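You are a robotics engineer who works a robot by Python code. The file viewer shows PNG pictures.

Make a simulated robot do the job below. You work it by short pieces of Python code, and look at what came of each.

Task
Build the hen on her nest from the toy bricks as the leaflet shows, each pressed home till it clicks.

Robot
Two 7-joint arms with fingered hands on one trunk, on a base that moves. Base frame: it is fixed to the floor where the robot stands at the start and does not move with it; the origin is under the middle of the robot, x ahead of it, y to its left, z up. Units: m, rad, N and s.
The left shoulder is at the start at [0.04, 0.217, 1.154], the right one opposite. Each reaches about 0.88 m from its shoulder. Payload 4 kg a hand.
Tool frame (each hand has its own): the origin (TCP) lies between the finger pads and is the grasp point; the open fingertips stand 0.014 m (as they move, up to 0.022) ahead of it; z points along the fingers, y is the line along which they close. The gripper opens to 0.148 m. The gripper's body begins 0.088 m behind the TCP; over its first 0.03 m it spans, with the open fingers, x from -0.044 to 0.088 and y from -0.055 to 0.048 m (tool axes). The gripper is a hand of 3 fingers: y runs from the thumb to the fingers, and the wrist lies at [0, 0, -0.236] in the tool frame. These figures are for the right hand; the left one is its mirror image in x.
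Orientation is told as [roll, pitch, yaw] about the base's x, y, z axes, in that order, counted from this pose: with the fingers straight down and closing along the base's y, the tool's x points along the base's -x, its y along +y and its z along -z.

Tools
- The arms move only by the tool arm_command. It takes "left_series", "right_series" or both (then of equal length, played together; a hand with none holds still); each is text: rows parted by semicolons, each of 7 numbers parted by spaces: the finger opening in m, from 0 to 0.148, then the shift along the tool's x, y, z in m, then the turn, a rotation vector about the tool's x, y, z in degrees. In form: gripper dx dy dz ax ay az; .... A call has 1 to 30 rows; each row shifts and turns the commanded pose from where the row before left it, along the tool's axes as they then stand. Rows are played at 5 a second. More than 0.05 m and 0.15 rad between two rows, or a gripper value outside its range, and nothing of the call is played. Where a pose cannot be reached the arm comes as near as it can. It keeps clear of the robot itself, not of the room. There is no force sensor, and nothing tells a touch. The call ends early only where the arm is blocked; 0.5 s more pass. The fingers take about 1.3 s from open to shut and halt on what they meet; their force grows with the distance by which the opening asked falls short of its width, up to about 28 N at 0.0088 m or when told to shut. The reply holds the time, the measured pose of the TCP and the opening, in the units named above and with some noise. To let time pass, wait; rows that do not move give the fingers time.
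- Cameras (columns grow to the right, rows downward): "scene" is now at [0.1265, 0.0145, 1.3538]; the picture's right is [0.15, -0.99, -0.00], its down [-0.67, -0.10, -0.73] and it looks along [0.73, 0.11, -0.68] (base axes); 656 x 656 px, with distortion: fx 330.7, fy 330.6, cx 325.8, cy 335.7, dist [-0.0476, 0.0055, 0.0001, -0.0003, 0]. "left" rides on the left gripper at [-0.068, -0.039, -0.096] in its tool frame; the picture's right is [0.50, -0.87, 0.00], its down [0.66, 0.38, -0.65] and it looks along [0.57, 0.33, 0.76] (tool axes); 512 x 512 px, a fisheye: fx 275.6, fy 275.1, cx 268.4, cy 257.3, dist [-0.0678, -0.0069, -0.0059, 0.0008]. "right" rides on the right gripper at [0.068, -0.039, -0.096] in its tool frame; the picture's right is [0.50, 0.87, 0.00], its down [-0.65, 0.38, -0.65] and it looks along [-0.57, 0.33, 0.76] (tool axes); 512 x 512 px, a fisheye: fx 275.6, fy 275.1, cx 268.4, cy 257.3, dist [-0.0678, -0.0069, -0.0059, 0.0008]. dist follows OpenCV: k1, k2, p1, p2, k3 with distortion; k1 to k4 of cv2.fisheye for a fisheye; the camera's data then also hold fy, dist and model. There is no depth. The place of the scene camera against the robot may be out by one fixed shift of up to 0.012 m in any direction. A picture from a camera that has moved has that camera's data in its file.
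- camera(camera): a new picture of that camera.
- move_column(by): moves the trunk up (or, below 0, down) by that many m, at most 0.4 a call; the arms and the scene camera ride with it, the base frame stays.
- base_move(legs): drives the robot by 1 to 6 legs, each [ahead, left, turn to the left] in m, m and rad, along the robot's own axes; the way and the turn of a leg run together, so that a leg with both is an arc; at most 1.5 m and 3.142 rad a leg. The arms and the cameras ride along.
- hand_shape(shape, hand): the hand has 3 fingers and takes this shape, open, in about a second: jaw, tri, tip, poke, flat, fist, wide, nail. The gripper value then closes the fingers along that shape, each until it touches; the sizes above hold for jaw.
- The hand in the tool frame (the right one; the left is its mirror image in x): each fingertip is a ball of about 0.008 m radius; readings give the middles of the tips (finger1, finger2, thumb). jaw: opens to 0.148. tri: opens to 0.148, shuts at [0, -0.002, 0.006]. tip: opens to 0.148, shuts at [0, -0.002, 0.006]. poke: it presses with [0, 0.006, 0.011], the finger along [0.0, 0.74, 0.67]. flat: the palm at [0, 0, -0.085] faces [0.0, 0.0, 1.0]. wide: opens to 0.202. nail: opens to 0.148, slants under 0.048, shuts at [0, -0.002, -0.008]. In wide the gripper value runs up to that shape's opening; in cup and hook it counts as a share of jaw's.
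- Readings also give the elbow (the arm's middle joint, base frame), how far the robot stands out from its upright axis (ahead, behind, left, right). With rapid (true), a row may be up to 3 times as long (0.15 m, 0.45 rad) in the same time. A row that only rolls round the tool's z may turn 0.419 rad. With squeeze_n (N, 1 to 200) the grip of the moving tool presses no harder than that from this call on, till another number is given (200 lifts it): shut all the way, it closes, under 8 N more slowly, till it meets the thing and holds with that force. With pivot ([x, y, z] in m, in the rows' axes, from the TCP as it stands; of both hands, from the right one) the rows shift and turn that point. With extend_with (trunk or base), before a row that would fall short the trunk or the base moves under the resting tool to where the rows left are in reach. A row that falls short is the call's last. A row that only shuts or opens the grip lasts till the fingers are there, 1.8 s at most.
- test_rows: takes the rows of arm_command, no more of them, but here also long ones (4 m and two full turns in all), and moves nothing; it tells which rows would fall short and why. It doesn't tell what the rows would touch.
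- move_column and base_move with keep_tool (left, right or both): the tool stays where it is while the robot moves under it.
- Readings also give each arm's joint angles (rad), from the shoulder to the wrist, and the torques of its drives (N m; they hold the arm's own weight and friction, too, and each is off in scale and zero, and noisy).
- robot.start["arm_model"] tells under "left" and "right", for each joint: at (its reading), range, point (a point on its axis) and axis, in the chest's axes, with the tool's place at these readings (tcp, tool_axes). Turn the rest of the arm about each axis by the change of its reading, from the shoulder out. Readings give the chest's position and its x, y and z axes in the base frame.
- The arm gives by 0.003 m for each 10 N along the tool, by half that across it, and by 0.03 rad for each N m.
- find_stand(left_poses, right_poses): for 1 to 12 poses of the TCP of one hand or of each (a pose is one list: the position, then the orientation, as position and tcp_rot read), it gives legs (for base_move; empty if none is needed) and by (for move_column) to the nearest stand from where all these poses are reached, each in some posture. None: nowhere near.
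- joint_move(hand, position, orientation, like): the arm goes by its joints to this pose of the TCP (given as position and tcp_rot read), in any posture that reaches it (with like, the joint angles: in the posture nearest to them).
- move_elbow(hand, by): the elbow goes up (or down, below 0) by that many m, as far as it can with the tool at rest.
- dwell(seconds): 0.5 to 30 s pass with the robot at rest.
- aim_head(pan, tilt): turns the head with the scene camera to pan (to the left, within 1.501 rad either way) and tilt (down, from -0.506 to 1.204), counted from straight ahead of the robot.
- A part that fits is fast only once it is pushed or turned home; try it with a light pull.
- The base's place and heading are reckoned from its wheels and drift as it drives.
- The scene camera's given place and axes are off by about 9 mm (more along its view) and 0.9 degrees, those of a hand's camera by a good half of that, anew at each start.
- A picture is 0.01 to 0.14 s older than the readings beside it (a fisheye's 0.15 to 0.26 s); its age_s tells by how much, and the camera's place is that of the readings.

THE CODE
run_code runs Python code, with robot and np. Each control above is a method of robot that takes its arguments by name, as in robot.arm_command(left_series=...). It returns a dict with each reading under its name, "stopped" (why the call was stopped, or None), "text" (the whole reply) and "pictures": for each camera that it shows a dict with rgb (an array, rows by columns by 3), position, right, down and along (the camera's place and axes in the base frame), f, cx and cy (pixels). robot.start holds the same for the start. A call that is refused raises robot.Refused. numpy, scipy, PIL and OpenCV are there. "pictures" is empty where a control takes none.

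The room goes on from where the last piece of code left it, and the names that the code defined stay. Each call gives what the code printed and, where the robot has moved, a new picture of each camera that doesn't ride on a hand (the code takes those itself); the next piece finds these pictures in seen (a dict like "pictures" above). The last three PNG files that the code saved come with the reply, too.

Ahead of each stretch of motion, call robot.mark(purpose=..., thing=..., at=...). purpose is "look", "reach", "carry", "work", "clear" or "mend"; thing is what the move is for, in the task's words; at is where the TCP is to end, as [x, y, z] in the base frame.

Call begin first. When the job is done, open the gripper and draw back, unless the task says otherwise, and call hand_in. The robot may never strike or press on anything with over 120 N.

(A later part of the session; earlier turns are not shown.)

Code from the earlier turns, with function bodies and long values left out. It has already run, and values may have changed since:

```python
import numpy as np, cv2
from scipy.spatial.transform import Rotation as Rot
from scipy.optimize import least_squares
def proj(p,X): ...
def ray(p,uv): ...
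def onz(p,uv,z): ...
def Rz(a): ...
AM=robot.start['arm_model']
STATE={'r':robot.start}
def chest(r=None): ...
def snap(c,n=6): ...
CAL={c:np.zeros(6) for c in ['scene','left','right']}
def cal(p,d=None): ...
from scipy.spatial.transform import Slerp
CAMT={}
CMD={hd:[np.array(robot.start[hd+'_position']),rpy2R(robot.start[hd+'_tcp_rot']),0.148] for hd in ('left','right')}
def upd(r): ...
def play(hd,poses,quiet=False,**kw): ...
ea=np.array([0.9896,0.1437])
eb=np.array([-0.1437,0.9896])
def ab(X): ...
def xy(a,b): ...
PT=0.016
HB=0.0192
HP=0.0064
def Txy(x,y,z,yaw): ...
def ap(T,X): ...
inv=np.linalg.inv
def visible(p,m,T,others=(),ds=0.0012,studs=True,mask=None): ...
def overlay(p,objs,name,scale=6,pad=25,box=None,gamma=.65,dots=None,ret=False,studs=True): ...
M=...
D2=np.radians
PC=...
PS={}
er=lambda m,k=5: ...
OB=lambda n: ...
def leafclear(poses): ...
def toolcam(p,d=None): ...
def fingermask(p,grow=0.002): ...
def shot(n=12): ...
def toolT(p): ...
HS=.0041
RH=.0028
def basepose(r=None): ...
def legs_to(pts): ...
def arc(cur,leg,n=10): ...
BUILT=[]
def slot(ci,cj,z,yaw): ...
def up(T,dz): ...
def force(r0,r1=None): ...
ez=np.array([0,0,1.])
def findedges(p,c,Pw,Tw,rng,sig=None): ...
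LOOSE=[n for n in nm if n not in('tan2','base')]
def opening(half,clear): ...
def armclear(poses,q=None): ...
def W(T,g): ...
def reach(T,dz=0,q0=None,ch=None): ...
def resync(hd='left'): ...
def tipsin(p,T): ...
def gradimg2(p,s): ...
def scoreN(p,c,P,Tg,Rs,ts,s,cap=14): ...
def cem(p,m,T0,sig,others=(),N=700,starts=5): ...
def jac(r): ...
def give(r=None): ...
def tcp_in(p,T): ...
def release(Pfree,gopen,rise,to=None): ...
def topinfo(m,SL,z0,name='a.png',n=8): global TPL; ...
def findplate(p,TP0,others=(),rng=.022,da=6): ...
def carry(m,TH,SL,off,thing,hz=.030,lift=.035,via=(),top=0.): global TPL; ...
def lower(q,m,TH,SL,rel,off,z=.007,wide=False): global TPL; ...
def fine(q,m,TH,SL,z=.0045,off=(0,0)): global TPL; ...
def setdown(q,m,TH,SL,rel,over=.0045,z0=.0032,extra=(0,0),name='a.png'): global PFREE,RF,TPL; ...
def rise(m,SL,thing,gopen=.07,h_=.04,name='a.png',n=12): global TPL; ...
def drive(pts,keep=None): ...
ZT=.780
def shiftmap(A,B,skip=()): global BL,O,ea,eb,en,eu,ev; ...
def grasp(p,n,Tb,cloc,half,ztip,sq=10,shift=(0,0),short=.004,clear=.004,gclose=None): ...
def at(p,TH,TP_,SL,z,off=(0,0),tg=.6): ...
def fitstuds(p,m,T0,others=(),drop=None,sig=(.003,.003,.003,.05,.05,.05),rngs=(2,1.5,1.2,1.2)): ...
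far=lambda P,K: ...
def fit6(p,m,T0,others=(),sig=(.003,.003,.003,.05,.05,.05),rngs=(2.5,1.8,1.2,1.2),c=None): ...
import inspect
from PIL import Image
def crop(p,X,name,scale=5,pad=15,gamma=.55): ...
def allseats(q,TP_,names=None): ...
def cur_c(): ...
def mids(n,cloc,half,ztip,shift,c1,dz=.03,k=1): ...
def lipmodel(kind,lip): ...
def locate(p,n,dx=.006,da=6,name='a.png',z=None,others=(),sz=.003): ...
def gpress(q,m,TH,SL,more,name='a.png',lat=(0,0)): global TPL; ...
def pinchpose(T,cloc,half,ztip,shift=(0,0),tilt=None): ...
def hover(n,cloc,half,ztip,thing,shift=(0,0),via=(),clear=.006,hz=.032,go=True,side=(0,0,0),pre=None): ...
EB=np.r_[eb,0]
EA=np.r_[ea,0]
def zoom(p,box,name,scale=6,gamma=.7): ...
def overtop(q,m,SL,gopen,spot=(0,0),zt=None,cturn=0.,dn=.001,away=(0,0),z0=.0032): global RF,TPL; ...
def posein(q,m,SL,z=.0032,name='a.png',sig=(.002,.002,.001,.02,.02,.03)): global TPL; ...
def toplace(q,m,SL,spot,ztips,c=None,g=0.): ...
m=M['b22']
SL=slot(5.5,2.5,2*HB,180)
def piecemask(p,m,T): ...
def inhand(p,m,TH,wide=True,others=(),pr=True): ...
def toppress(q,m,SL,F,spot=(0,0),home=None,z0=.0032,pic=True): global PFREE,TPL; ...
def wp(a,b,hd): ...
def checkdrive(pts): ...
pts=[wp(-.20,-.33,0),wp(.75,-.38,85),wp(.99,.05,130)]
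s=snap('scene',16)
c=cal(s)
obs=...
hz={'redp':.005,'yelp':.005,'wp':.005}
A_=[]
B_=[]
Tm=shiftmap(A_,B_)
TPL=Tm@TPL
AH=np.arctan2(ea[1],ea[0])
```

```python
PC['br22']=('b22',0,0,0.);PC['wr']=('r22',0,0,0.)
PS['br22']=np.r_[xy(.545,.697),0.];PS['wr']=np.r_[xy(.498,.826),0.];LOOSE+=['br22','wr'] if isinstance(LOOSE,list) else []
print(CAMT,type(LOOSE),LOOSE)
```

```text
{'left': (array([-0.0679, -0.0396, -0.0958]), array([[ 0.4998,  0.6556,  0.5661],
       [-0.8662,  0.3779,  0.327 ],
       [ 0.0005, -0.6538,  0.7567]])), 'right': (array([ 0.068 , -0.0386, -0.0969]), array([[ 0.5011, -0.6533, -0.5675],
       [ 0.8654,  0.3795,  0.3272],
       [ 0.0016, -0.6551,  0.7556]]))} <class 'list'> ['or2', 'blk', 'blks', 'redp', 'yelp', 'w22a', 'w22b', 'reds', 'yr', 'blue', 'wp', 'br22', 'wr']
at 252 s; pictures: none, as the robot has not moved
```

```python
print(CAL,HS,RH)
pr=snap('right',16);pl=snap('left',16)
a=np.hstack([pl['rgb'],pr['rgb']]);Image.fromarray((255*(np.clip(cv2.resize(a,None,fx=1.5,fy=1.5,interpolation=cv2.INTER_CUBIC),0,255)/255)**.7).astype(np.uint8)).save('b.png')
print({k:pr[k] for k in ('f','cx','cy','age_s') if k in pr}, STATE['r']['right_joint angles'], AM['right']['range'])
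```

```text
{'scene': array([ 0.02  , -0.0055, -0.0023,  0.001 , -0.0016,  0.005 ]), 'left': array([-0.0021,  0.0063, -0.0091,  0.0092, -0.0011, -0.0041]), 'right': array([ 0.0011, -0.0017, -0.0038,  0.003 ,  0.011 , -0.0034]), 'none': array([0., 0., 0., 0., 0., 0.])} 0.0041 0.0028
{'f': 275.6, 'cx': 268.4, 'cy': 257.3, 'age_s': 0.225} [1.726, 0.754, -1.299, 2.061, -2.152, 2.34, 2.065] [[-1.15192, 2.96706], [-0.40143, 2.56563], [-2.56563, 2.56563], [0.03491, 2.51327], [-2.86234, 2.86234], [-2.86234, 2.86234], [-3.00197, 3.00197]]
at 252 s; pictures: b.png
```

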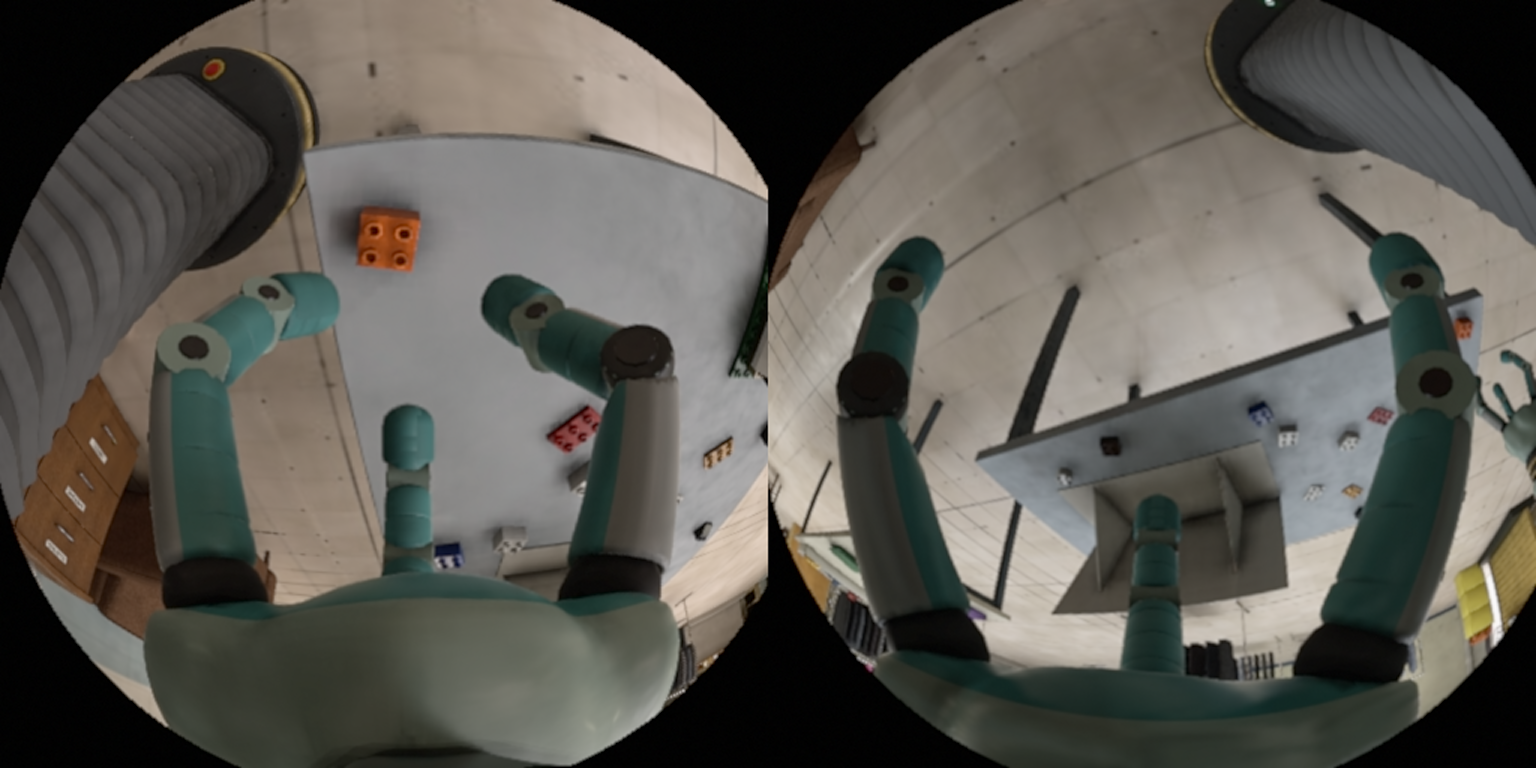

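```python
locate(dict(pl,mask=er(fingermask(pl),3)),'or2',.012,8,None)
pts=[wp(.95,.68,180)];checkdrive(pts)
r=drive(pts)
```

```text
or2 score 11.3 moved [-10.8  -2.2] (array([ 971.69, -213.7 ,  777.97]), array([ 0.  ,  0.  , -0.86])) 224 0.96
leg [ 0.37 -0.62  0.93] len 0.72 table edge min 0.350 a 0.95 1.06 b -0.01 0.68
   left [(0.53, 0.06), (0.58, 0.12), (0.61, 0.19), (0.62, 0.27), (0.61, 0.35)]
   right [(0.91, 0.43), (0.86, 0.57), (0.78, 0.7), (0.67, 0.8), (0.54, 0.87)]
base [ 1.269   0.4863 -2.965 ] ab [[0.9685 0.6894]] -169.9 None [1.541, 1.227, -1.981, 2.272, -2.295, 1.478, 2.046]
left t 256.8 p [0.9975 0.0965 0.905 ] rpy [ 0.29 -0.29 -0.86] err mm [0. 0. 0.] deg [0. 0. 0.] w 0.0527 stopped None
at 257 s; pictures: scene
```

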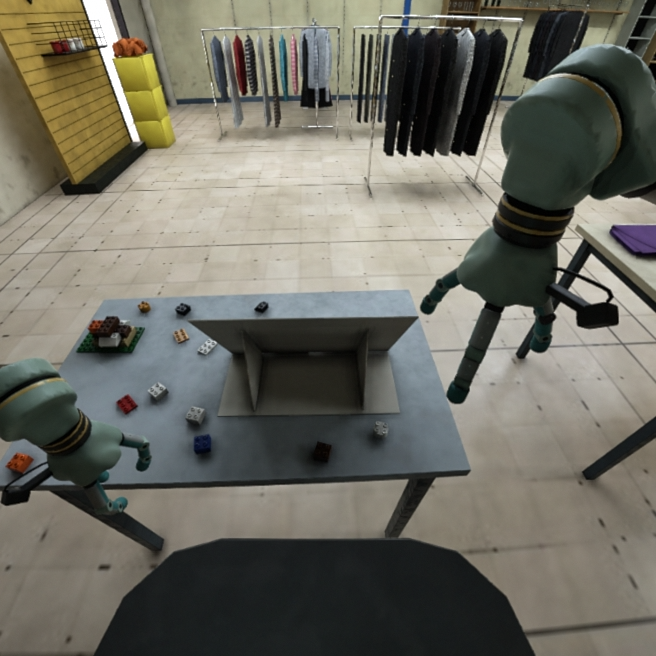

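```python
s=snap('scene',24);c=cal(s)
obs={'or2':(19.5,462),'redp':(126,403.5),'w22a':(157.5,391),'w22b':(195.5,414.5),'blue':(203,444),'yelp':(181.5,335.5),'blk':(183,309),'blks':(261.5,306.5),'yr':(143.5,307)}
def register(s,obs,skip=()):
    global TPL,AH,EA,EB
    c=cal(s);A_=[];B_=[]
    for n,u in obs.items():
        X=onz(c,np.array([u],float),ZT+hz.get(n,.012))[0];A_.append(PS[n][:2]);B_.append(X[:2])
    Tm=shiftmap(A_,B_,skip);TPL=Tm@TPL;AH=np.arctan2(ea[1],ea[0]);EA=np.r_[ea,0];EB=np.r_[eb,0]
    print({n:((b-PS[n][:2])*1000).round(0).tolist() for n,b in zip(obs,B_)},'base',ab(basepose()[:2]).round(3),np.degrees(basepose()[2]-AH).round(1))
register(s,obs)
for n,u in (('br22',(322,451.5)),('wr',(380,429))): X=onz(c,np.array([u],float),ZT+.012)[0];PS[n][:2]=X[:2];print(n,X.round(3),ab(X[:2]).round(3))
def yawscan(p,n,dx=.006):
    m,T=OB(n);c=cal(p);res=[];g=np.arange(-dx,dx+1e-6,.001)
    for a in np.arange(0,90,4.):
        T1=Txy(T[0,3],T[1,3],T[2,3],D2(a));P,Tg,K=visible(p,m,T1,(),.002)
        Tn=np.array([Txy(x,y,0,0)@T1 for x in g for y in g]);sc=scoreN(p,c,P,Tg,Tn[:,:3,:3],Tn[:,:3,3],.8);res.append((sc.max(),a,Tn[sc.argmax()]))
    res.sort(key=lambda r:-r[0]);print(n,[(round(r[0],2),r[1]) for r in res[:5]],res[-1][0].round(2));T=res[0][2];PS[n]=np.r_[T[:2,3],D2(res[0][1])];return T
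for n in('br22','wr'): yawscan(s,n)
overlay(s,[OB('br22'),OB('wr')],'a.png',10,12,gamma=.5)
zoom(s,(300,410,400,470),'b.png',12,.5)
pr=snap('right',24);zoom(pr,(0,0,512,512),'c.png',2)
```

```text
map turned 1.28
{'or2': [8.0, 0.0], 'redp': [-1.0, -2.0], 'w22a': [-3.0, -4.0], 'w22b': [-4.0, -2.0], 'blue': [-2.0, 1.0], 'yelp': [-2.0, 3.0], 'blk': [1.0, 2.0], 'blks': [2.0, 2.0], 'yr': [0.0, 1.0]} base [[0.972 0.676]] -182.1
br22 [0.846 0.416 0.792] [[0.544 0.697]]
wr [0.773 0.532 0.792] [[0.497 0.826]]
br22 [(np.float64(6.55), np.float64(84.0)), (np.float64(6.5), np.float64(88.0)), (np.float64(6.35), np.float64(80.0)), (np.float64(6.33), np.float64(0.0)), (np.float64(5.66), np.float64(4.0))] 2.68
wr [(np.float64(3.95), np.float64(84.0)), (np.float64(3.83), np.float64(88.0)), (np.float64(3.83), np.float64(4.0)), (np.float64(3.82), np.float64(80.0)), (np.float64(3.81), np.float64(0.0))] 3.2
at 257 s; pictures: a.png, b.png, c.png
```

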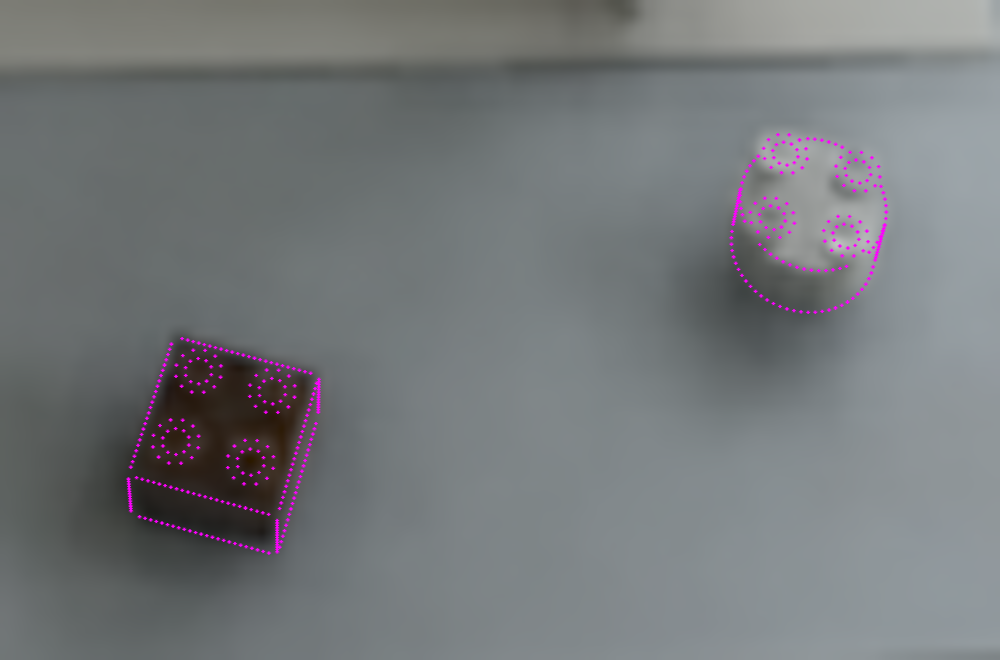

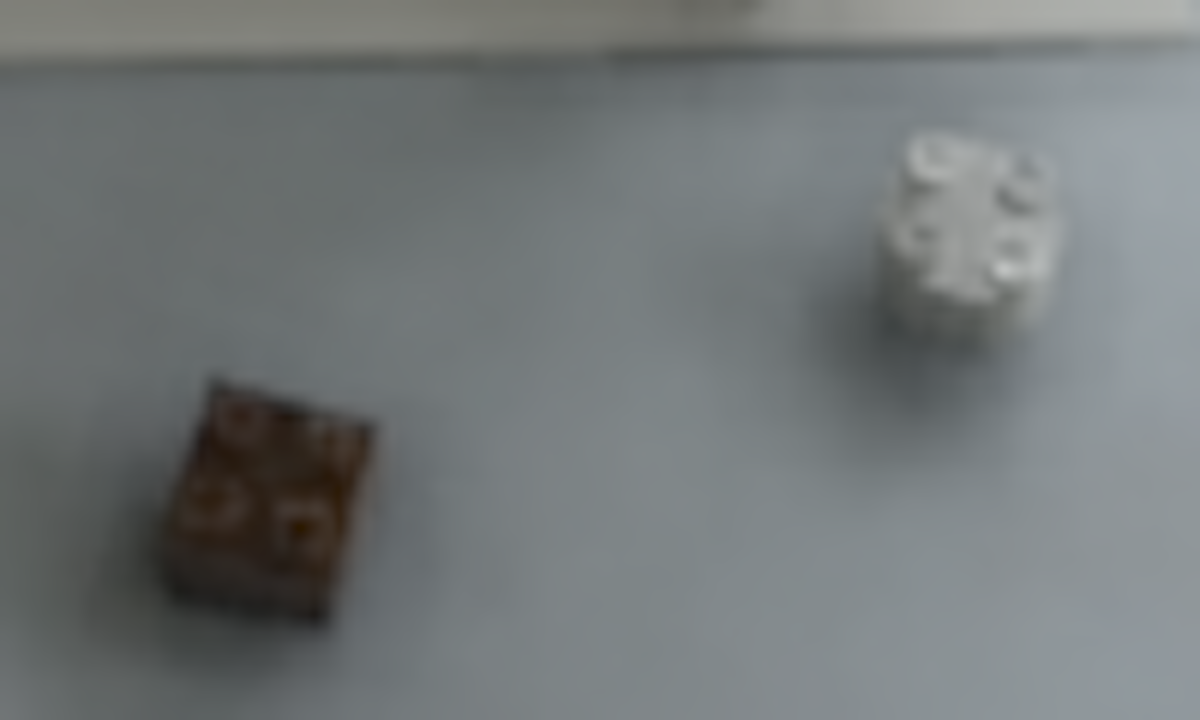

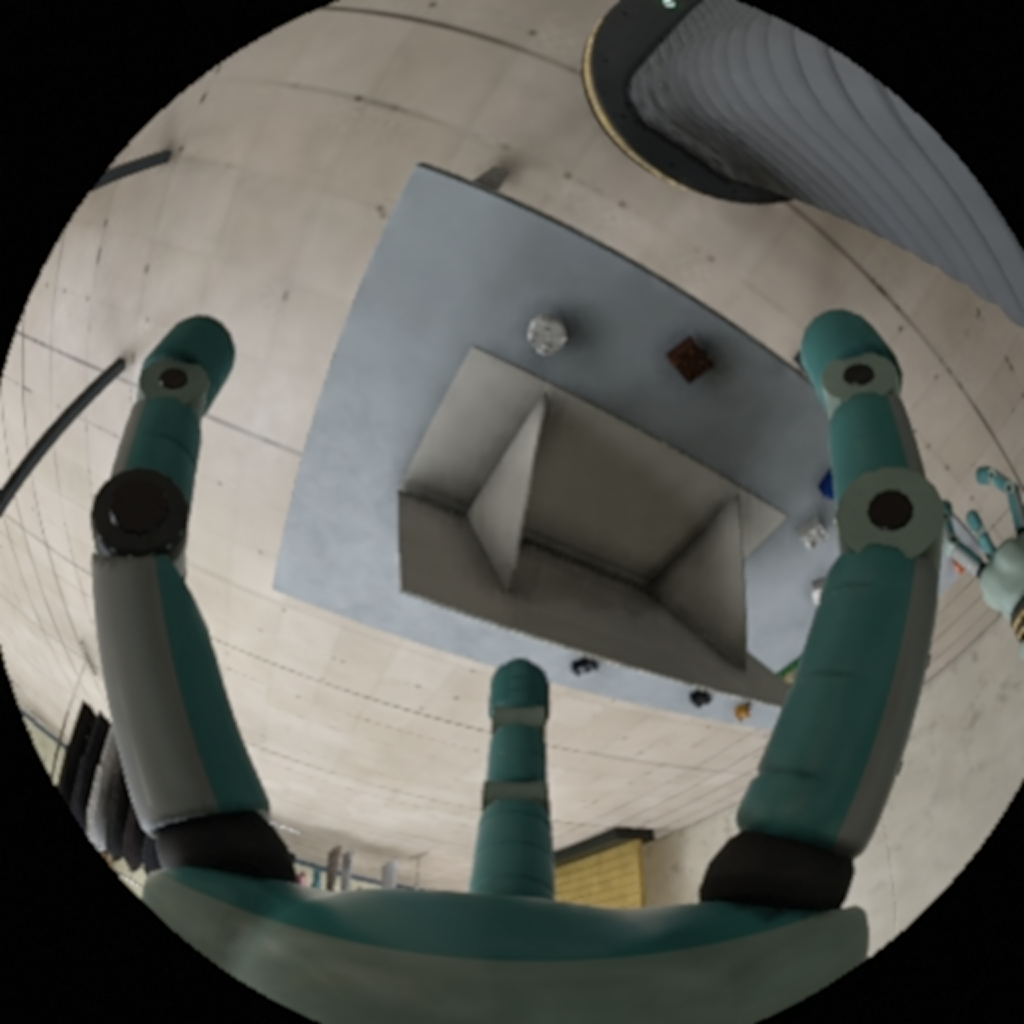

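```python
def handballs(T,g,hd='left',r3=None):
    "spheres of the hand, world"
    r0=g/2+.008;o=[];sx=1 if hd=='left' else -1
    for k,az in enumerate((150,30,270)):
        r=r3 if (k==1 and r3 is not None) else r0;d=np.array([sx*np.cos(D2(az)),np.sin(D2(az)),0])
        j2=(np.interp(r,[.008,.041,.058,.082],[.048,.063,.068,.068]),-.043);j3=(np.interp(r,[.008,.041,.058,.082],[.024,.053,.064,.079]),np.interp(r,[.008,.041,.082],[-.006,-.010,-.013]))
        ch=[(d*.038+[0,0,-.092],.013),(d*j2[0]+[0,0,j2[1]],.0125),(d*j3[0]+[0,0,j3[1]],.011),(d*r+[0,0,.006],.0095)]
        for (a,ra),(b,rb_) in zip(ch[:-1],ch[1:]): o+=[(a+(b-a)*s,ra+(rb_-ra)*s) for s in np.linspace(0,1,6)]
    for z in (-.098,-.112,-.128):
        o+=[(np.array([.040*np.cos(t),.040*np.sin(t),z]),.012) for t in np.arange(12)*np.pi/6]+[(np.array([.018*np.cos(t),.018*np.sin(t),z]),.012) for t in np.arange(6)*np.pi/3]
    o+=[(np.array([-.072*sx,-.041,-.104]),.021),(np.array([-.05*sx,-.029,-.118]),.015)]+[(np.array([0,0,z]),.045) for z in (-.16,-.19,-.236)]
    return ap(T,np.array([a for a,b in o])),np.array([b for a,b in o])
def clear(X,r,objs):
    best=(9,None)
    for nm,m_,T in objs:
        L=ap(inv(T),X);a=m_['nx']*PT/2;b=m_['ny']*PT/2;Hh=m_['H']+.0041
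        dxy=np.maximum(0,np.hypot(L[:,0],L[:,1])-a) if m_['kind']=='round' or len(m_['V'])>20 else np.hypot(np.maximum(0,abs(L[:,0])-a),np.maximum(0,abs(L[:,1])-b))
        d=np.hypot(dxy,np.maximum(0,np.maximum(L[:,2]-Hh,-L[:,2])))-r;i=d.argmin()
        if d[i]<best[0]:best=(round(d[i]*1000,1)/1000,nm,int(i))
    return best
FINAL={'br22':('b22',slot(1.5,2.5,2*HB,0)),'or2':('b22',slot(5.5,2.5,3*HB,0)),'blk':('b22',slot(1.5,2.5,3*HB,0)),'blks':('s22',slot(1.5,2.5,4*HB,0)),'redp':('p23',slot(6,2.5,4*HB,0)),
 'w22a':('b22',slot(5.5,2.5,4*HB+HP,0)),'yelp':('p23',slot(6,2.5,5*HB+HP,0)),'w22b':('b22',slot(5.5,2.5,5*HB+2*HP,0)),'reds':('s22',slot(5.5,2.5,6*HB+2*HP,0)),'yr':('r22',slot(8.5,.5,0,0)),'wr':('r22',slot(8.5,4.5,0,0))}
print(M['p23']['nx'],M['p23']['ny'],M['r22']['kind'])
HEN=[(n,m_,T) for n,m_,T in BUILT]+[(n,M[k],T) for n,(k,T) in FINAL.items() if n not in('wr','yr')]
YR=[('yr',M['r22'],FINAL['yr'][1])]
for cl in (180,195,165,150,210):
  for tl in (15,20,25,30):
    Tg=pinchpose(FINAL['wr'][1],cl,.016,.016,tilt=tl);out=[]
    for g,r3,dz in ((.034,.016,0),(.034,.016,.012),(.034,.016,.025),(.042,None,0),(.042,None,.012)):
        out.append(clear(*handballs(up(Tg,dz),g,'left',r3),HEN+YR))
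    print(cl,tl,[(round(o[0]*1000),o[1],o[2]) for o in out])
```

```text
3 2 round
180 15 [(-6, 'tanC', 35), (0, 'reds', 54), (0, 'reds', 54), (-6, 'tanC', 35), (0, 'reds', 54)]
180 20 [(-5, 'tanC', 35), (3, 'yelp', 21), (3, 'w22b', 21), (-2, 'tanC', 35), (3, 'w22b', 21)]
180 25 [(-2, 'tanC', 35), (3, 'yelp', 22), (3, 'w22b', 22), (1, 'tanC', 35), (3, 'yelp', 22)]
180 30 [(0, 'tanC', 35), (3, 'yelp', 22), (4, 'w22b', 23), (3, 'yelp', 21), (3, 'yelp', 22)]
195 15 [(-10, 'or2', 23), (-10, 'w22a', 23), (-10, 'w22a', 23), (-11, 'redp', 23), (-11, 'w22a', 23)]
195 20 [(-8, 'redp', 23), (-8, 'w22a', 23), (-8, 'yelp', 23), (-10, 'w22a', 23), (-10, 'w22a', 23)]
195 25 [(-6, 'w22a', 23), (-6, 'w22a', 23), (-6, 'w22b', 23), (-8, 'w22a', 23), (-8, 'w22a', 23)]
195 30 [(-5, 'w22a', 23), (-5, 'yelp', 23), (-5, 'w22b', 23), (-6, 'w22a', 23), (-6, 'w22a', 23)]
165 15 [(-4, 'reds', 54), (-4, 'reds', 54), (-4, 'reds', 54), (-4, 'reds', 54), (-4, 'reds', 54)]
165 20 [(0, 'tanC', 35), (5, 'reds', 54), (6, 'reds', 54), (-1, 'yr', 47), (5, 'reds', 54)]
165 25 [(1, 'tanC', 35), (9, 'yr', 47), (11, 'reds', 21), (-1, 'yr', 47), (6, 'yr', 47)]
165 30 [(0, 'yr', 46), (8, 'yr', 47), (11, 'w22b', 22), (-2, 'yr', 46), (5, 'yr', 47)]
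150 15 [(-2, 'w22b', 65), (-2, 'reds', 65), (-2, 'reds', 65), (-2, 'w22b', 65), (-2, 'reds', 65)]
150 20 [(1, 'yelp', 65), (2, 'reds', 54), (2, 'reds', 54), (1, 'yelp', 65), (2, 'reds', 54)]
150 25 [(1, 'yr', 46), (10, 'yr', 47), (6, 'redp', 44), (-1, 'yr', 46), (7, 'yr', 47)]
150 30 [(0, 'yr', 46), (9, 'yr', 47), (9, 'redp', 44), (-3, 'yr', 46), (6, 'yr', 47)]
210 15 [(-13, 'yelp', 20), (-13, 'yelp', 21), (-13, 'w22b', 21), (-13, 'yelp', 20), (-13, 'w22b', 20)]
210 20 [(-13, 'w22a', 22), (-13, 'yelp', 21), (-13, 'w22b', 22), (-13, 'w22a', 22), (-13, 'w22a', 22)]
210 25 [(-12, 'w22a', 23), (-13, 'yelp', 22), (-12, 'w22b', 23), (-12, 'w22a', 23), (-13, 'yelp', 22)]
210 30 [(-12, 'redp', 25), (-12, 'yelp', 23), (-12, 'yelp', 25), (-12, 'w22a', 23), (-12, 'w22a', 23)]
at 257 s; pictures: none, as the robot has not moved
```

```python
import textwrap
names=['fingermask','tipdraw','cmdT','shot','toolT','aim','tipsin','Rc','force','reach','resync','armclear','handpts','hover','grasp','carry','lower','fine','setdown','gpress','overtop','toppress','rise','toplace','cur_c','mids']
SRC={n:textwrap.dedent(inspect.getsource(globals()[n])) for n in names}
def usehand(hd):
    global HD
    HD=hd
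    for n,s_ in SRC.items():
        if hd=='right':
            s_=s_.replace("'left'","'right'").replace("'left_","'right_")
            if n=='Rc': s_="def Rc(c,hd='right'): return Rz(c-D2(150 if hd=='left' else 30))@R0"
            if n in('overtop','toplace','cur_c'): s_=s_.replace('D2(30)','D2(150)')
            if n=='handpts': s_=s_.replace('[-.075,','[.075,')
            if n=='fingermask': s_=s_.replace('[(180,800),(400,790),(540,755),(700,775),(900,785),(1024,600),(1024,1024),(180,1024)]','[(130,860),(330,885),(520,875),(700,885),(880,895),(1024,800),(1024,1024),(130,1024)]')
        exec(s_,globals())
usehand('right');print(cur_c())
TILT=25.
Tg=pinchpose(OB('wr')[1],70,.016,.017);print(reach(Tg),reach(up(Tg,.04)),leafclear([W(up(Tg,z),.053) for z in (0,.03,.06,.1)]).round(3))
def chestat(a,b,hd,z=None):
    c0,C0=chest();b0=basepose();w=wp(a,b,hd);R=Rz(w[2]-b0[2]);c1=R@(c0-np.r_[b0[:2],0])+np.r_[w[:2],0]
    if z is not None:c1[2]=z
    return c1,R@C0
Tp=pinchpose(TPL@FINAL['wr'][1],160,.016,.017)
for st in ((-.30,.25,0),(-.30,.25,-20),(-.30,.15,-30),(-.30,.3,20)): print(st,reach(Tp,ch=chestat(*st)))
print(ab(TPL[:2,3]),np.degrees(np.arctan2(TPL[1,0],TPL[0,0])-AH))
```

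```text
220.1183238684759
(array([ 0.94,  0.5 , -1.44,  1.89, -2.84,  2.03,  2.98]), np.float64(0.198)) (array([ 1.02,  0.51, -1.45,  1.95, -2.84,  2.13,  2.98]), np.float64(0.1869)) [0.088 0.088 0.081 0.061]
(-0.3, 0.25, 0) (array([ 0.91,  0.79, -1.26,  1.54, -2.11,  1.17,  1.23]), np.float64(0.0))
(-0.3, 0.25, -20) (array([ 1.05,  0.3 , -1.34,  1.15, -2.11,  1.3 ,  0.93]), np.float64(0.0))
(-0.3, 0.15, -30) (array([ 1.05, -0.11, -1.41,  0.93, -2.17,  1.29,  0.97]), np.float64(0.0))
(-0.3, 0.3, 20) (array([ 0.72,  1.35, -1.33,  1.73, -1.79,  0.74,  1.33]), np.float64(0.0))
[[0.1917 0.106 ]] -92.3098752321942
at 257 s; pictures: none, as the robot has not moved
```

```python
c=cal(pr)
rb0=onz(c,np.array([[545/2,395/2]]),ZT+.002)[0];print('rib foot (right cam)',ab(rb0[:2]),'scene',ab(onz(cal(s),np.array([[362,408.]]),ZT+.002)[:,:2]))
print('foot corners',ab(onz(cal(s),np.array([[399,412.],[217,415.]]),ZT+.002)[:,:2]),'top corners',ab(onz(cal(s),np.array([[418,317.],[189,319.]]),1.04)[:,:2]))
print('wr right cam',ab(onz(c,np.array([[547/2,335/2]]),ZT+.015)[:,:2]),'br22',ab(onz(c,np.array([[690/2,359/2]]),ZT+.015)[:,:2]))
def ribclear(X,r):
    o=[]
    for b in (.555,.79):
        e=np.linspace(np.r_[xy(.445,b),ZT],np.r_[xy(.385,b),ZT+.22],30);o.append((np.linalg.norm(X[:,None]-e[None],axis=2).min(1)-r).min())
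    return round(min(o),3)
Tg=pinchpose(OB('wr')[1],160,.016,.017);print(reach(Tg),reach(up(Tg,.04)))
for z in (0,.03,.06,.1,.15): print(z,ribclear(*handballs(up(Tg,z),.053,'right')),leafclear([W(up(Tg,z),.053)]).round(3))
```

```text
rib foot (right cam) [[0.429  0.7894]] scene [[0.4364 0.7937]]
foot corners [[0.4508 0.8783]
 [0.4425 0.4571]] top corners [[0.406  0.8816]
 [0.3935 0.4585]]
wr right cam [[0.4896 0.8213]] br22 [[0.5363 0.6949]]
(array([ 0.85,  0.72, -1.31,  1.81, -2.53,  1.21,  1.89]), np.float64(0.0)) (array([ 0.91,  0.74, -1.3 ,  1.89, -2.51,  1.3 ,  1.9 ]), np.float64(0.0))
0 0.026 [0.071]
0.03 0.034 [0.072]
0.06 0.041 [0.074]
0.1 0.052 [0.061]
0.15 0.065 [0.046]
at 257 s; pictures: none, as the robot has not moved
```

```python
CMD['right'][2]=.1477
kw=dict(clear=.006,hz=.030,pre=EA*.02+ez*.05)
P_,R_,g_=CMD['right'];hv=up(Tg,.08)
via=[(P_*.5+hv[:3,3]*.5+EA*.025,Slerp([0,1],Rot.from_matrix([R_,Tg[:3,:3]]))(.55).as_matrix(),.07)]
hover('wr',160,.016,.017,'white round brick',via=via,go=False,**kw)
```

```text
12 every row is in reach leaflet 0.072 (np.float64(0.076), array([ 0.9 ,  0.74, -1.3 ,  1.87, -2.52,  1.28,  1.89]), np.float64(0.0))
at 257 s; pictures: scene
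```

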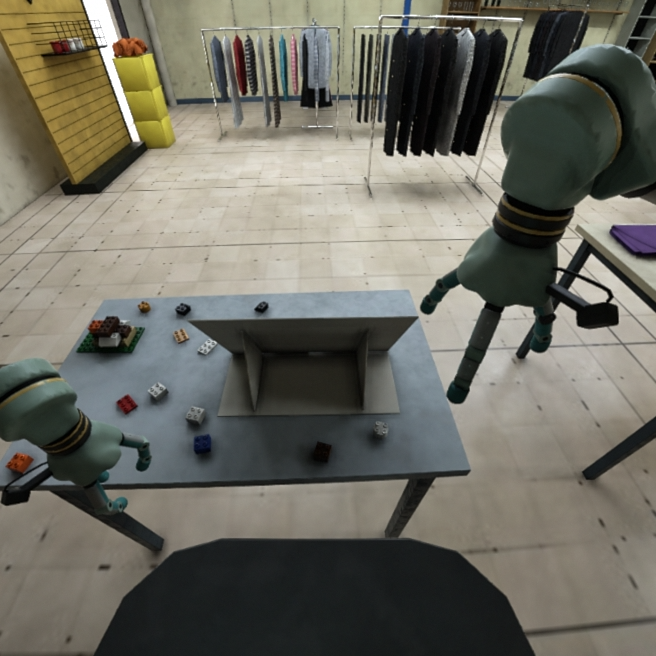

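```python
p=hover('wr',160,.016,.017,'white round brick',via=via,**kw)
T=yawscan(p,'wr',.012);Tb=locate(p,'wr',.003,4)
a=(255*(np.clip(p['rgb'],0,255)/255)**.7);a[p['mask']==0]*=.6;Image.fromarray(cv2.resize(a,None,fx=2,fy=2).astype(np.uint8)).save('b.png')
```

```text
12 every row is in reach leaflet 0.072 (np.float64(0.076), array([ 0.9 ,  0.74, -1.3 ,  1.87, -2.52,  1.28,  1.89]), np.float64(0.0))
right t 260.2 p [0.7693 0.5244 0.8417] rpy [  13.06  -21.54 -148.22] err mm [-0.29  0.75  3.41] deg [0.01 0.09 0.25] w 0.0518 stopped None
[0.901, 0.749, -1.302, 1.892, -2.52, 1.285, 1.901]
wr [(np.float64(8.6), np.float64(84.0)), (np.float64(8.57), np.float64(88.0)), (np.float64(8.24), np.float64(0.0)), (np.float64(7.91), np.float64(4.0)), (np.float64(7.15), np.float64(80.0))] 3.98
wr score 8.9 moved [1.7 2.4] (array([763.7 , 524.05, 782.4 ]), array([ 0.  ,  0.  , 87.54])) 165 0.81
at 260 s; pictures: scene, a.png, b.png
```

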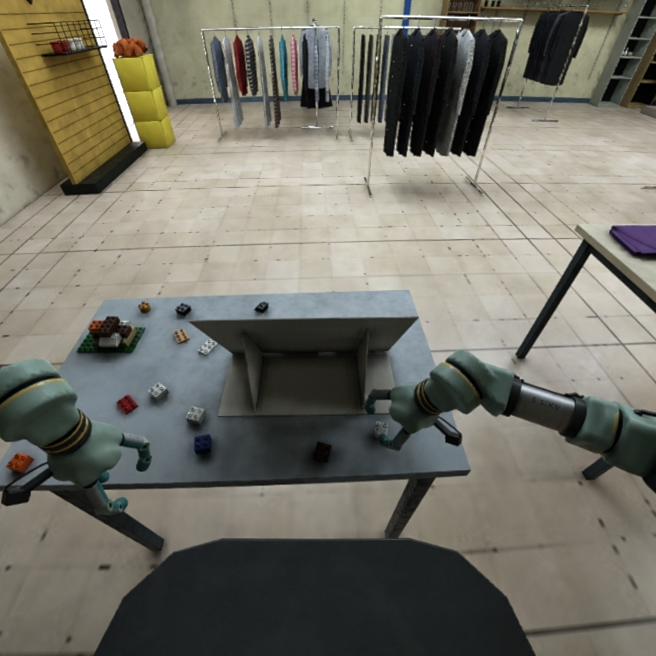

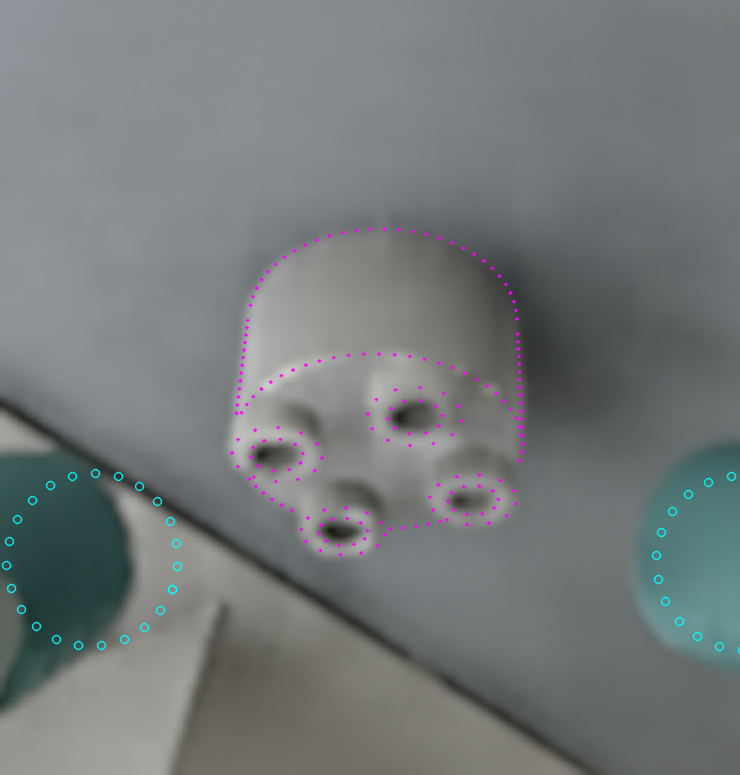

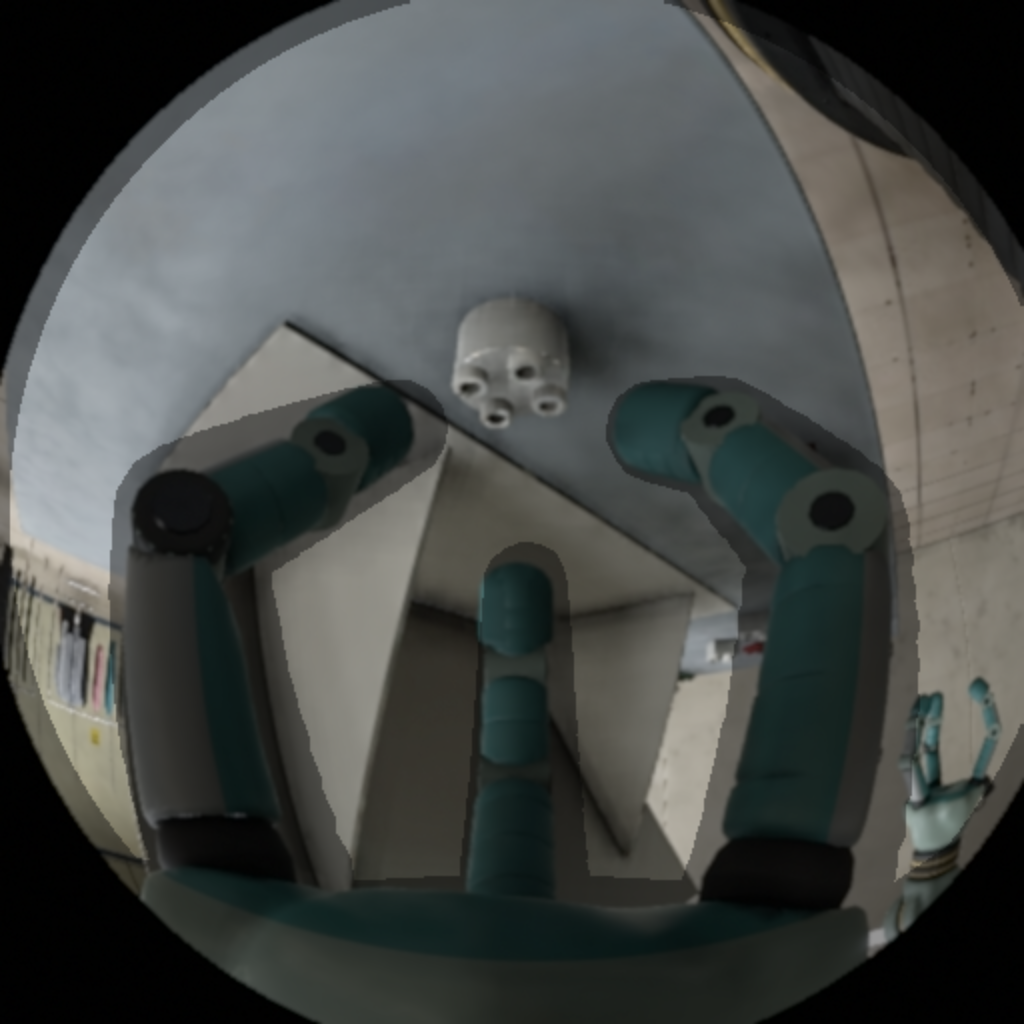

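```python
pl=snap('left',24);pr2=snap('right',24)
zoom(pl,(60,150,500,440),'a.png',3);zoom(pr2,(40,160,480,480),'b.png',3)
print(STATE['r']['left_fingertips'],STATE['r']['right_fingertips'])
```

```text
[[-0.0303, 0.0172, 0.0058], [0.0298, 0.018, 0.0054], [-0.0001, -0.0342, 0.0056]] [[0.0301, 0.0172, 0.0056], [-0.0291, 0.0168, 0.0057], [0.0002, -0.034, 0.0062]]
at 260 s; pictures: a.png, b.png
```

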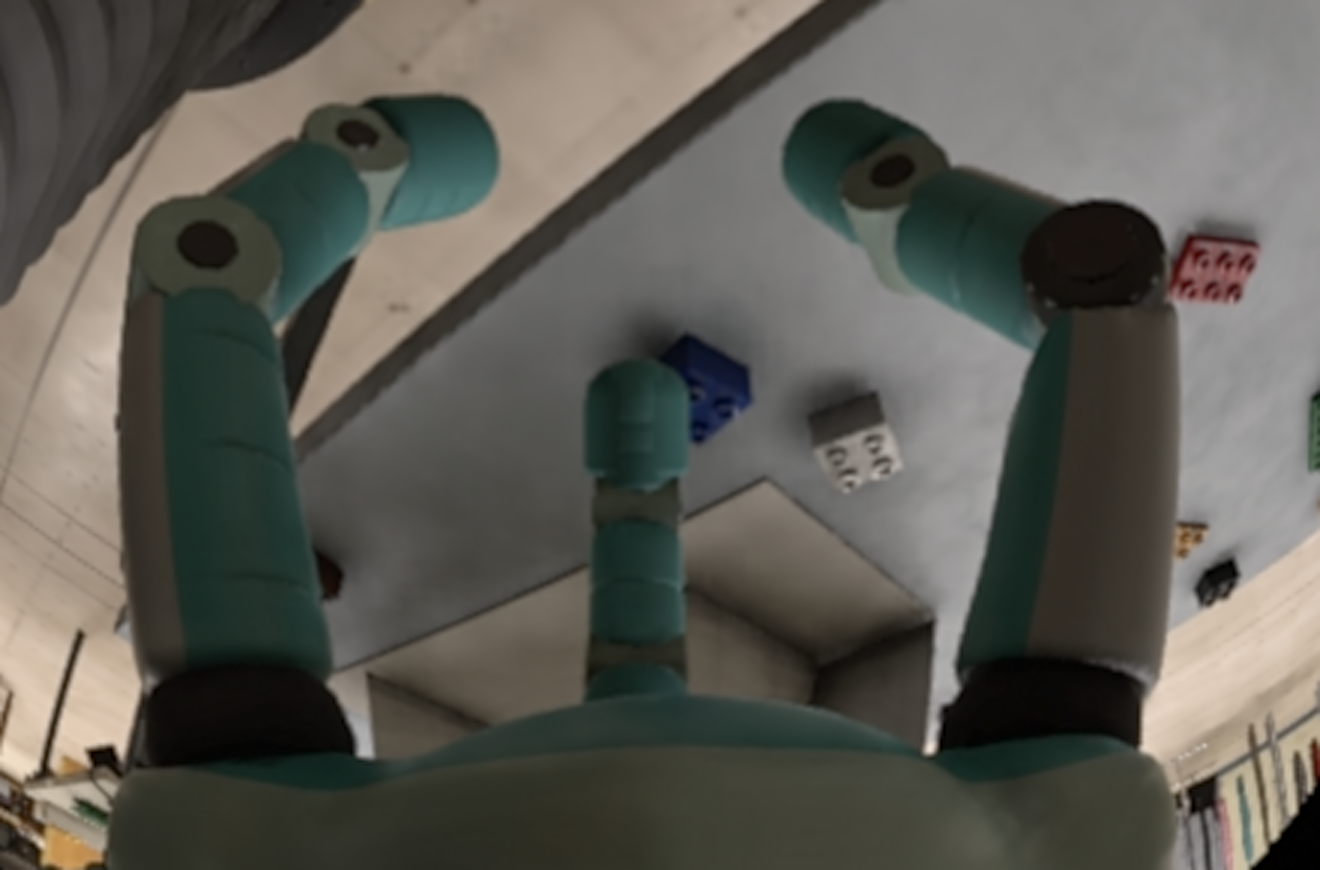

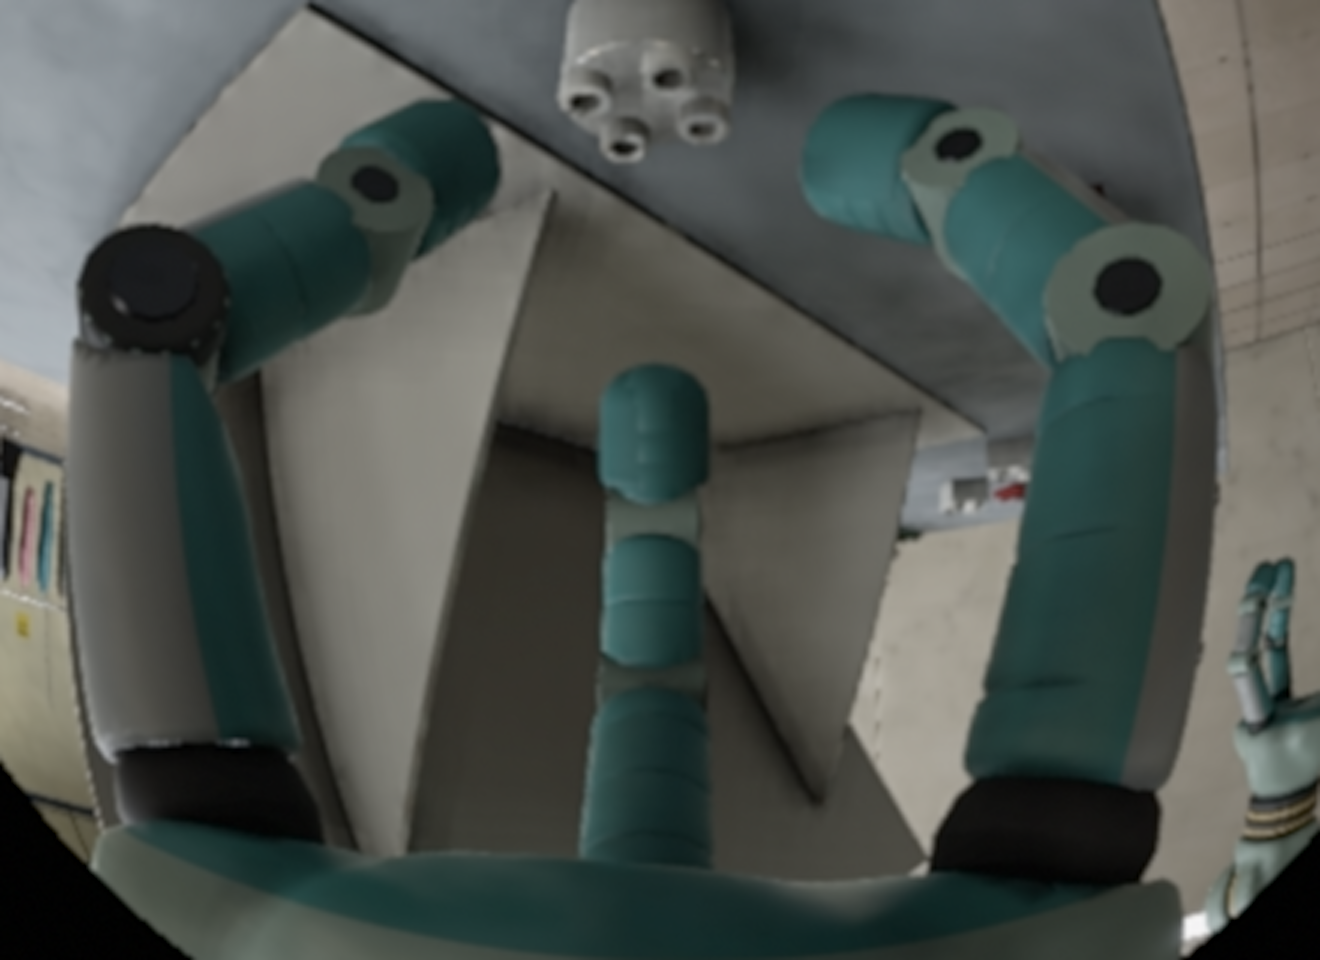

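```python
Lp=np.array([(357,132),(207,244),(892,171),(1095,250),(637,359),(637,487),(637,643),(499,155),(782,160),(240,664),(1050,657)],float)/3+[60,150]-1/3
Rp=np.array([(957,143),(1127,285),(374,183),(150,282),(654,364),(654,501),(653,666),(801,175),(499,165),(1062,778),(205,745)],float)/3+[40,160]-1/3
d1,d2,d3=[np.array([np.cos(D2(a)),np.sin(D2(a)),0]) for a in (150,30,270)]
cl=toolcam(pl);camp=cl['position']
guess=[d1*.047+[0,0,-.006],d1*.057+[0,0,-.042],d3*.045+[0,0,-.013],d3*.063+[0,0,-.044],d2*.034+[0,0,.006],d2*.043+[0,0,-.004],d2*.05+[0,0,-.034],d1*.034+[0,0,.006],d3*.034+[0,0,.006],d1*.041+[0,0,-.08],d3*.041+[0,0,-.08]]
sub=[.008,.009,.008,.010,0,.006,.006,0,0,.009,.009]
X=np.array([camp+ray(cl,u[None])[0]*(np.linalg.norm(g_-camp)-s_) if False else camp+(lambda v:v/np.linalg.norm(v))(np.ravel(ray(cl,u[None])))*(np.linalg.norm(g_-camp)-s_) for u,g_,s_ in zip(Lp,guess,sub)])
Xr=X*[-1,1,1];w_=np.array([1,1,1,1,1,1,1,.7,.7,.25,.25])[:,None]
f_=lambda d:np.r_[((proj(toolcam(pr2,d),Xr)-Rp)*w_).ravel()/1.,d[:3]/.006,d[3:]/.01]
sol=least_squares(f_,CAL['right'],x_scale='jac');print(sol.x.round(4));print((proj(toolcam(pr2,sol.x),Xr)-Rp).round(1).tolist());print((proj(toolcam(pr2),Xr)-Rp).round(1).tolist())
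CAL0R=CAL['right'].copy();CAL['right']=sol.x
p=shot();T=yawscan(p,'wr',.008);Tb=locate(p,'wr',.003,4);print(tipsin(p,Tb))
```

```text
[ 0.0034 -0.0023 -0.0001  0.0069  0.0106 -0.0032]
[[0.5, -0.1], [-1.0, 0.6], [0.3, 0.0], [-0.1, 0.6], [0.5, 1.1], [-0.0, 0.5], [-0.4, 0.4], [0.8, -5.1], [0.1, -0.9], [0.6, -2.8], [-0.8, -2.4]]
[[2.8, -0.6], [-1.0, -2.2], [9.2, -1.5], [12.1, -2.2], [4.6, -1.6], [4.3, -3.2], [4.3, -4.6], [4.4, -6.0], [6.5, -2.0], [3.6, -15.3], [13.3, -9.6]]
wr [(np.float64(8.96), np.float64(84.0)), (np.float64(8.91), np.float64(88.0)), (np.float64(8.74), np.float64(0.0)), (np.float64(8.13), np.float64(4.0)), (np.float64(7.71), np.float64(80.0))] 3.88
wr score 9.2 moved [-0.2 -0.4] (array([764.55, 520.67, 779.9 ]), array([ 0.  ,  0.  , 87.56])) 163 0.82
[[5.9, -37.4, 47.7], [-24.8, 8.5, 69.2], [28.9, 17.3, 47.3]]
at 260 s; pictures: a.png
```

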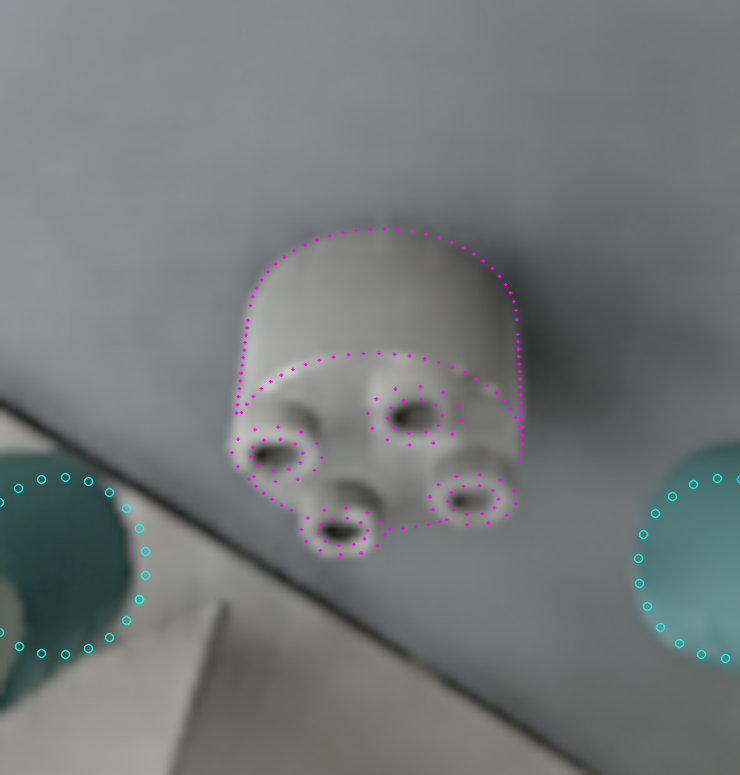

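```python
m=M['r22']
THW=grasp(p,'wr',Tb,160,.016,.0175,7,shift=(.0014,-.0005),gclose=.026)
```

```text
wr score 3.9 moved [0.4 0.5] (array([764.92, 521.17, 781.7 ]), array([ 0.  ,  0.  , 72.64])) 102 0.8
 tips before closing [[-0.8, -28.9, 14.4], [-42.6, 3.8, 34.9], [6.0, 27.6, 13.3]]
 rest mm [-2.   2.6  2.4]
right t 263.6 p [0.7594 0.5135 0.8118] rpy [  12.95  -21.43 -145.24] err mm [-0.2   0.33  2.43] deg [ 0.2   0.02 -0.16] w 0.0313 stopped None
[[0.0181, 0.0137, 0.0054], [-0.012, 0.0071, 0.0019], [-0.0003, -0.0234, 0.0053]]
score 9.7 n 136 med 0.188 inl 0.88 sd deg [0.34 0.39 0.6 ] 
 tips in piece [[-3.9, -21.0, 19.4], [-18.7, 2.2, 33.8], [7.4, 18.7, 22.8]] world (array([763.12, 516.93, 781.89]), array([-5.68,  2.7 , 79.72]))
at 264 s; pictures: scene, b.png
```

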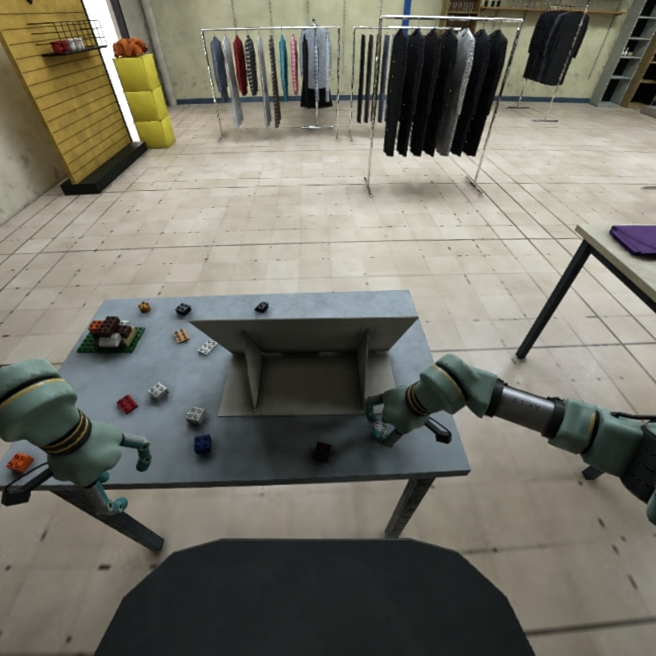

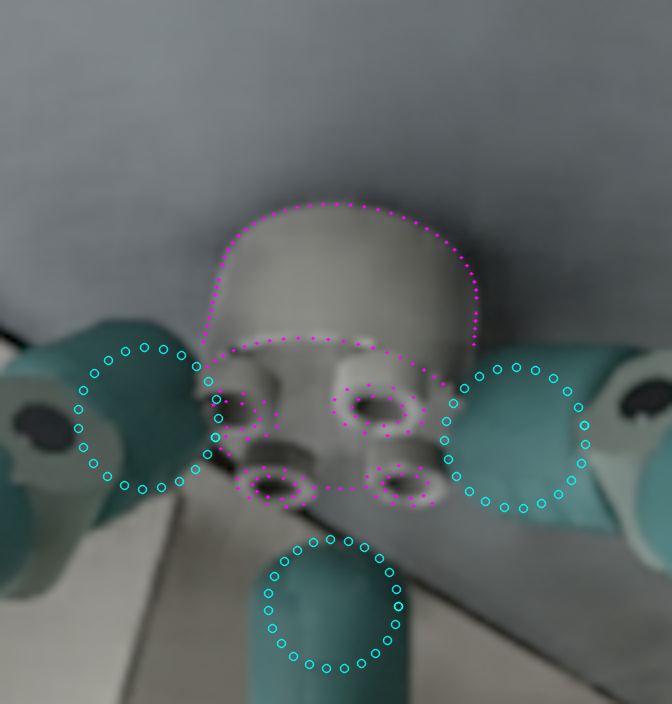

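```python
q=shot(12);Tw=toolT(q)@inhand(q,m,THW)
P_,R_,g_=CMD['right'];robot.mark(purpose='mend',thing='white round brick',at=list(map(float,P_-ez*.005)))
play('right',[(P_,R_,.036),(P_,R_,.045),(P_-ez*.003,R_,.045),(P_-ez*.0045,R_,.045),(P_-ez*.0045,R_,.045),(P_-ez*.0045,R_,.045)])
LOOSE.append('wr');PS['wr']=np.r_[Tw[:2,3],D2(82)]
p=shot(16);T=yawscan(p,'wr',.006);Tb=locate(p,'wr',.003,4);print(tipsin(p,Tb))
```

```text
score 9.8 n 138 med 0.199 inl 0.86 sd deg [0.35 0.39 0.6 ] 
 tips in piece [[-3.9, -21.0, 19.3], [-18.8, 2.2, 33.7], [7.4, 18.8, 22.7]] world (array([763.16, 516.98, 781.93]), array([-5.73,  2.68, 79.65]))
right t 265.6 p [0.76   0.5118 0.8085] rpy [  13.06  -21.43 -145.24] err mm [ 0.4  -1.37  3.63] deg [ 0.11 -0.04 -0.12] w 0.0462 stopped None
wr [(np.float64(8.56), np.float64(84.0)), (np.float64(8.35), np.float64(80.0)), (np.float64(7.67), np.float64(88.0)), (np.float64(7.22), np.float64(76.0)), (np.float64(6.75), np.float64(0.0))] 4.35
wr score 8.7 moved [-1.3 -1.8] (array([761.87, 519.23, 778.72]), array([ 0.  ,  0.  , 82.29])) 156 0.9
[[-1.5, -26.5, 16.8], [-34.3, 8.8, 35.2], [12.6, 23.7, 16.8]]
at 266 s; pictures: scene, a.png
```

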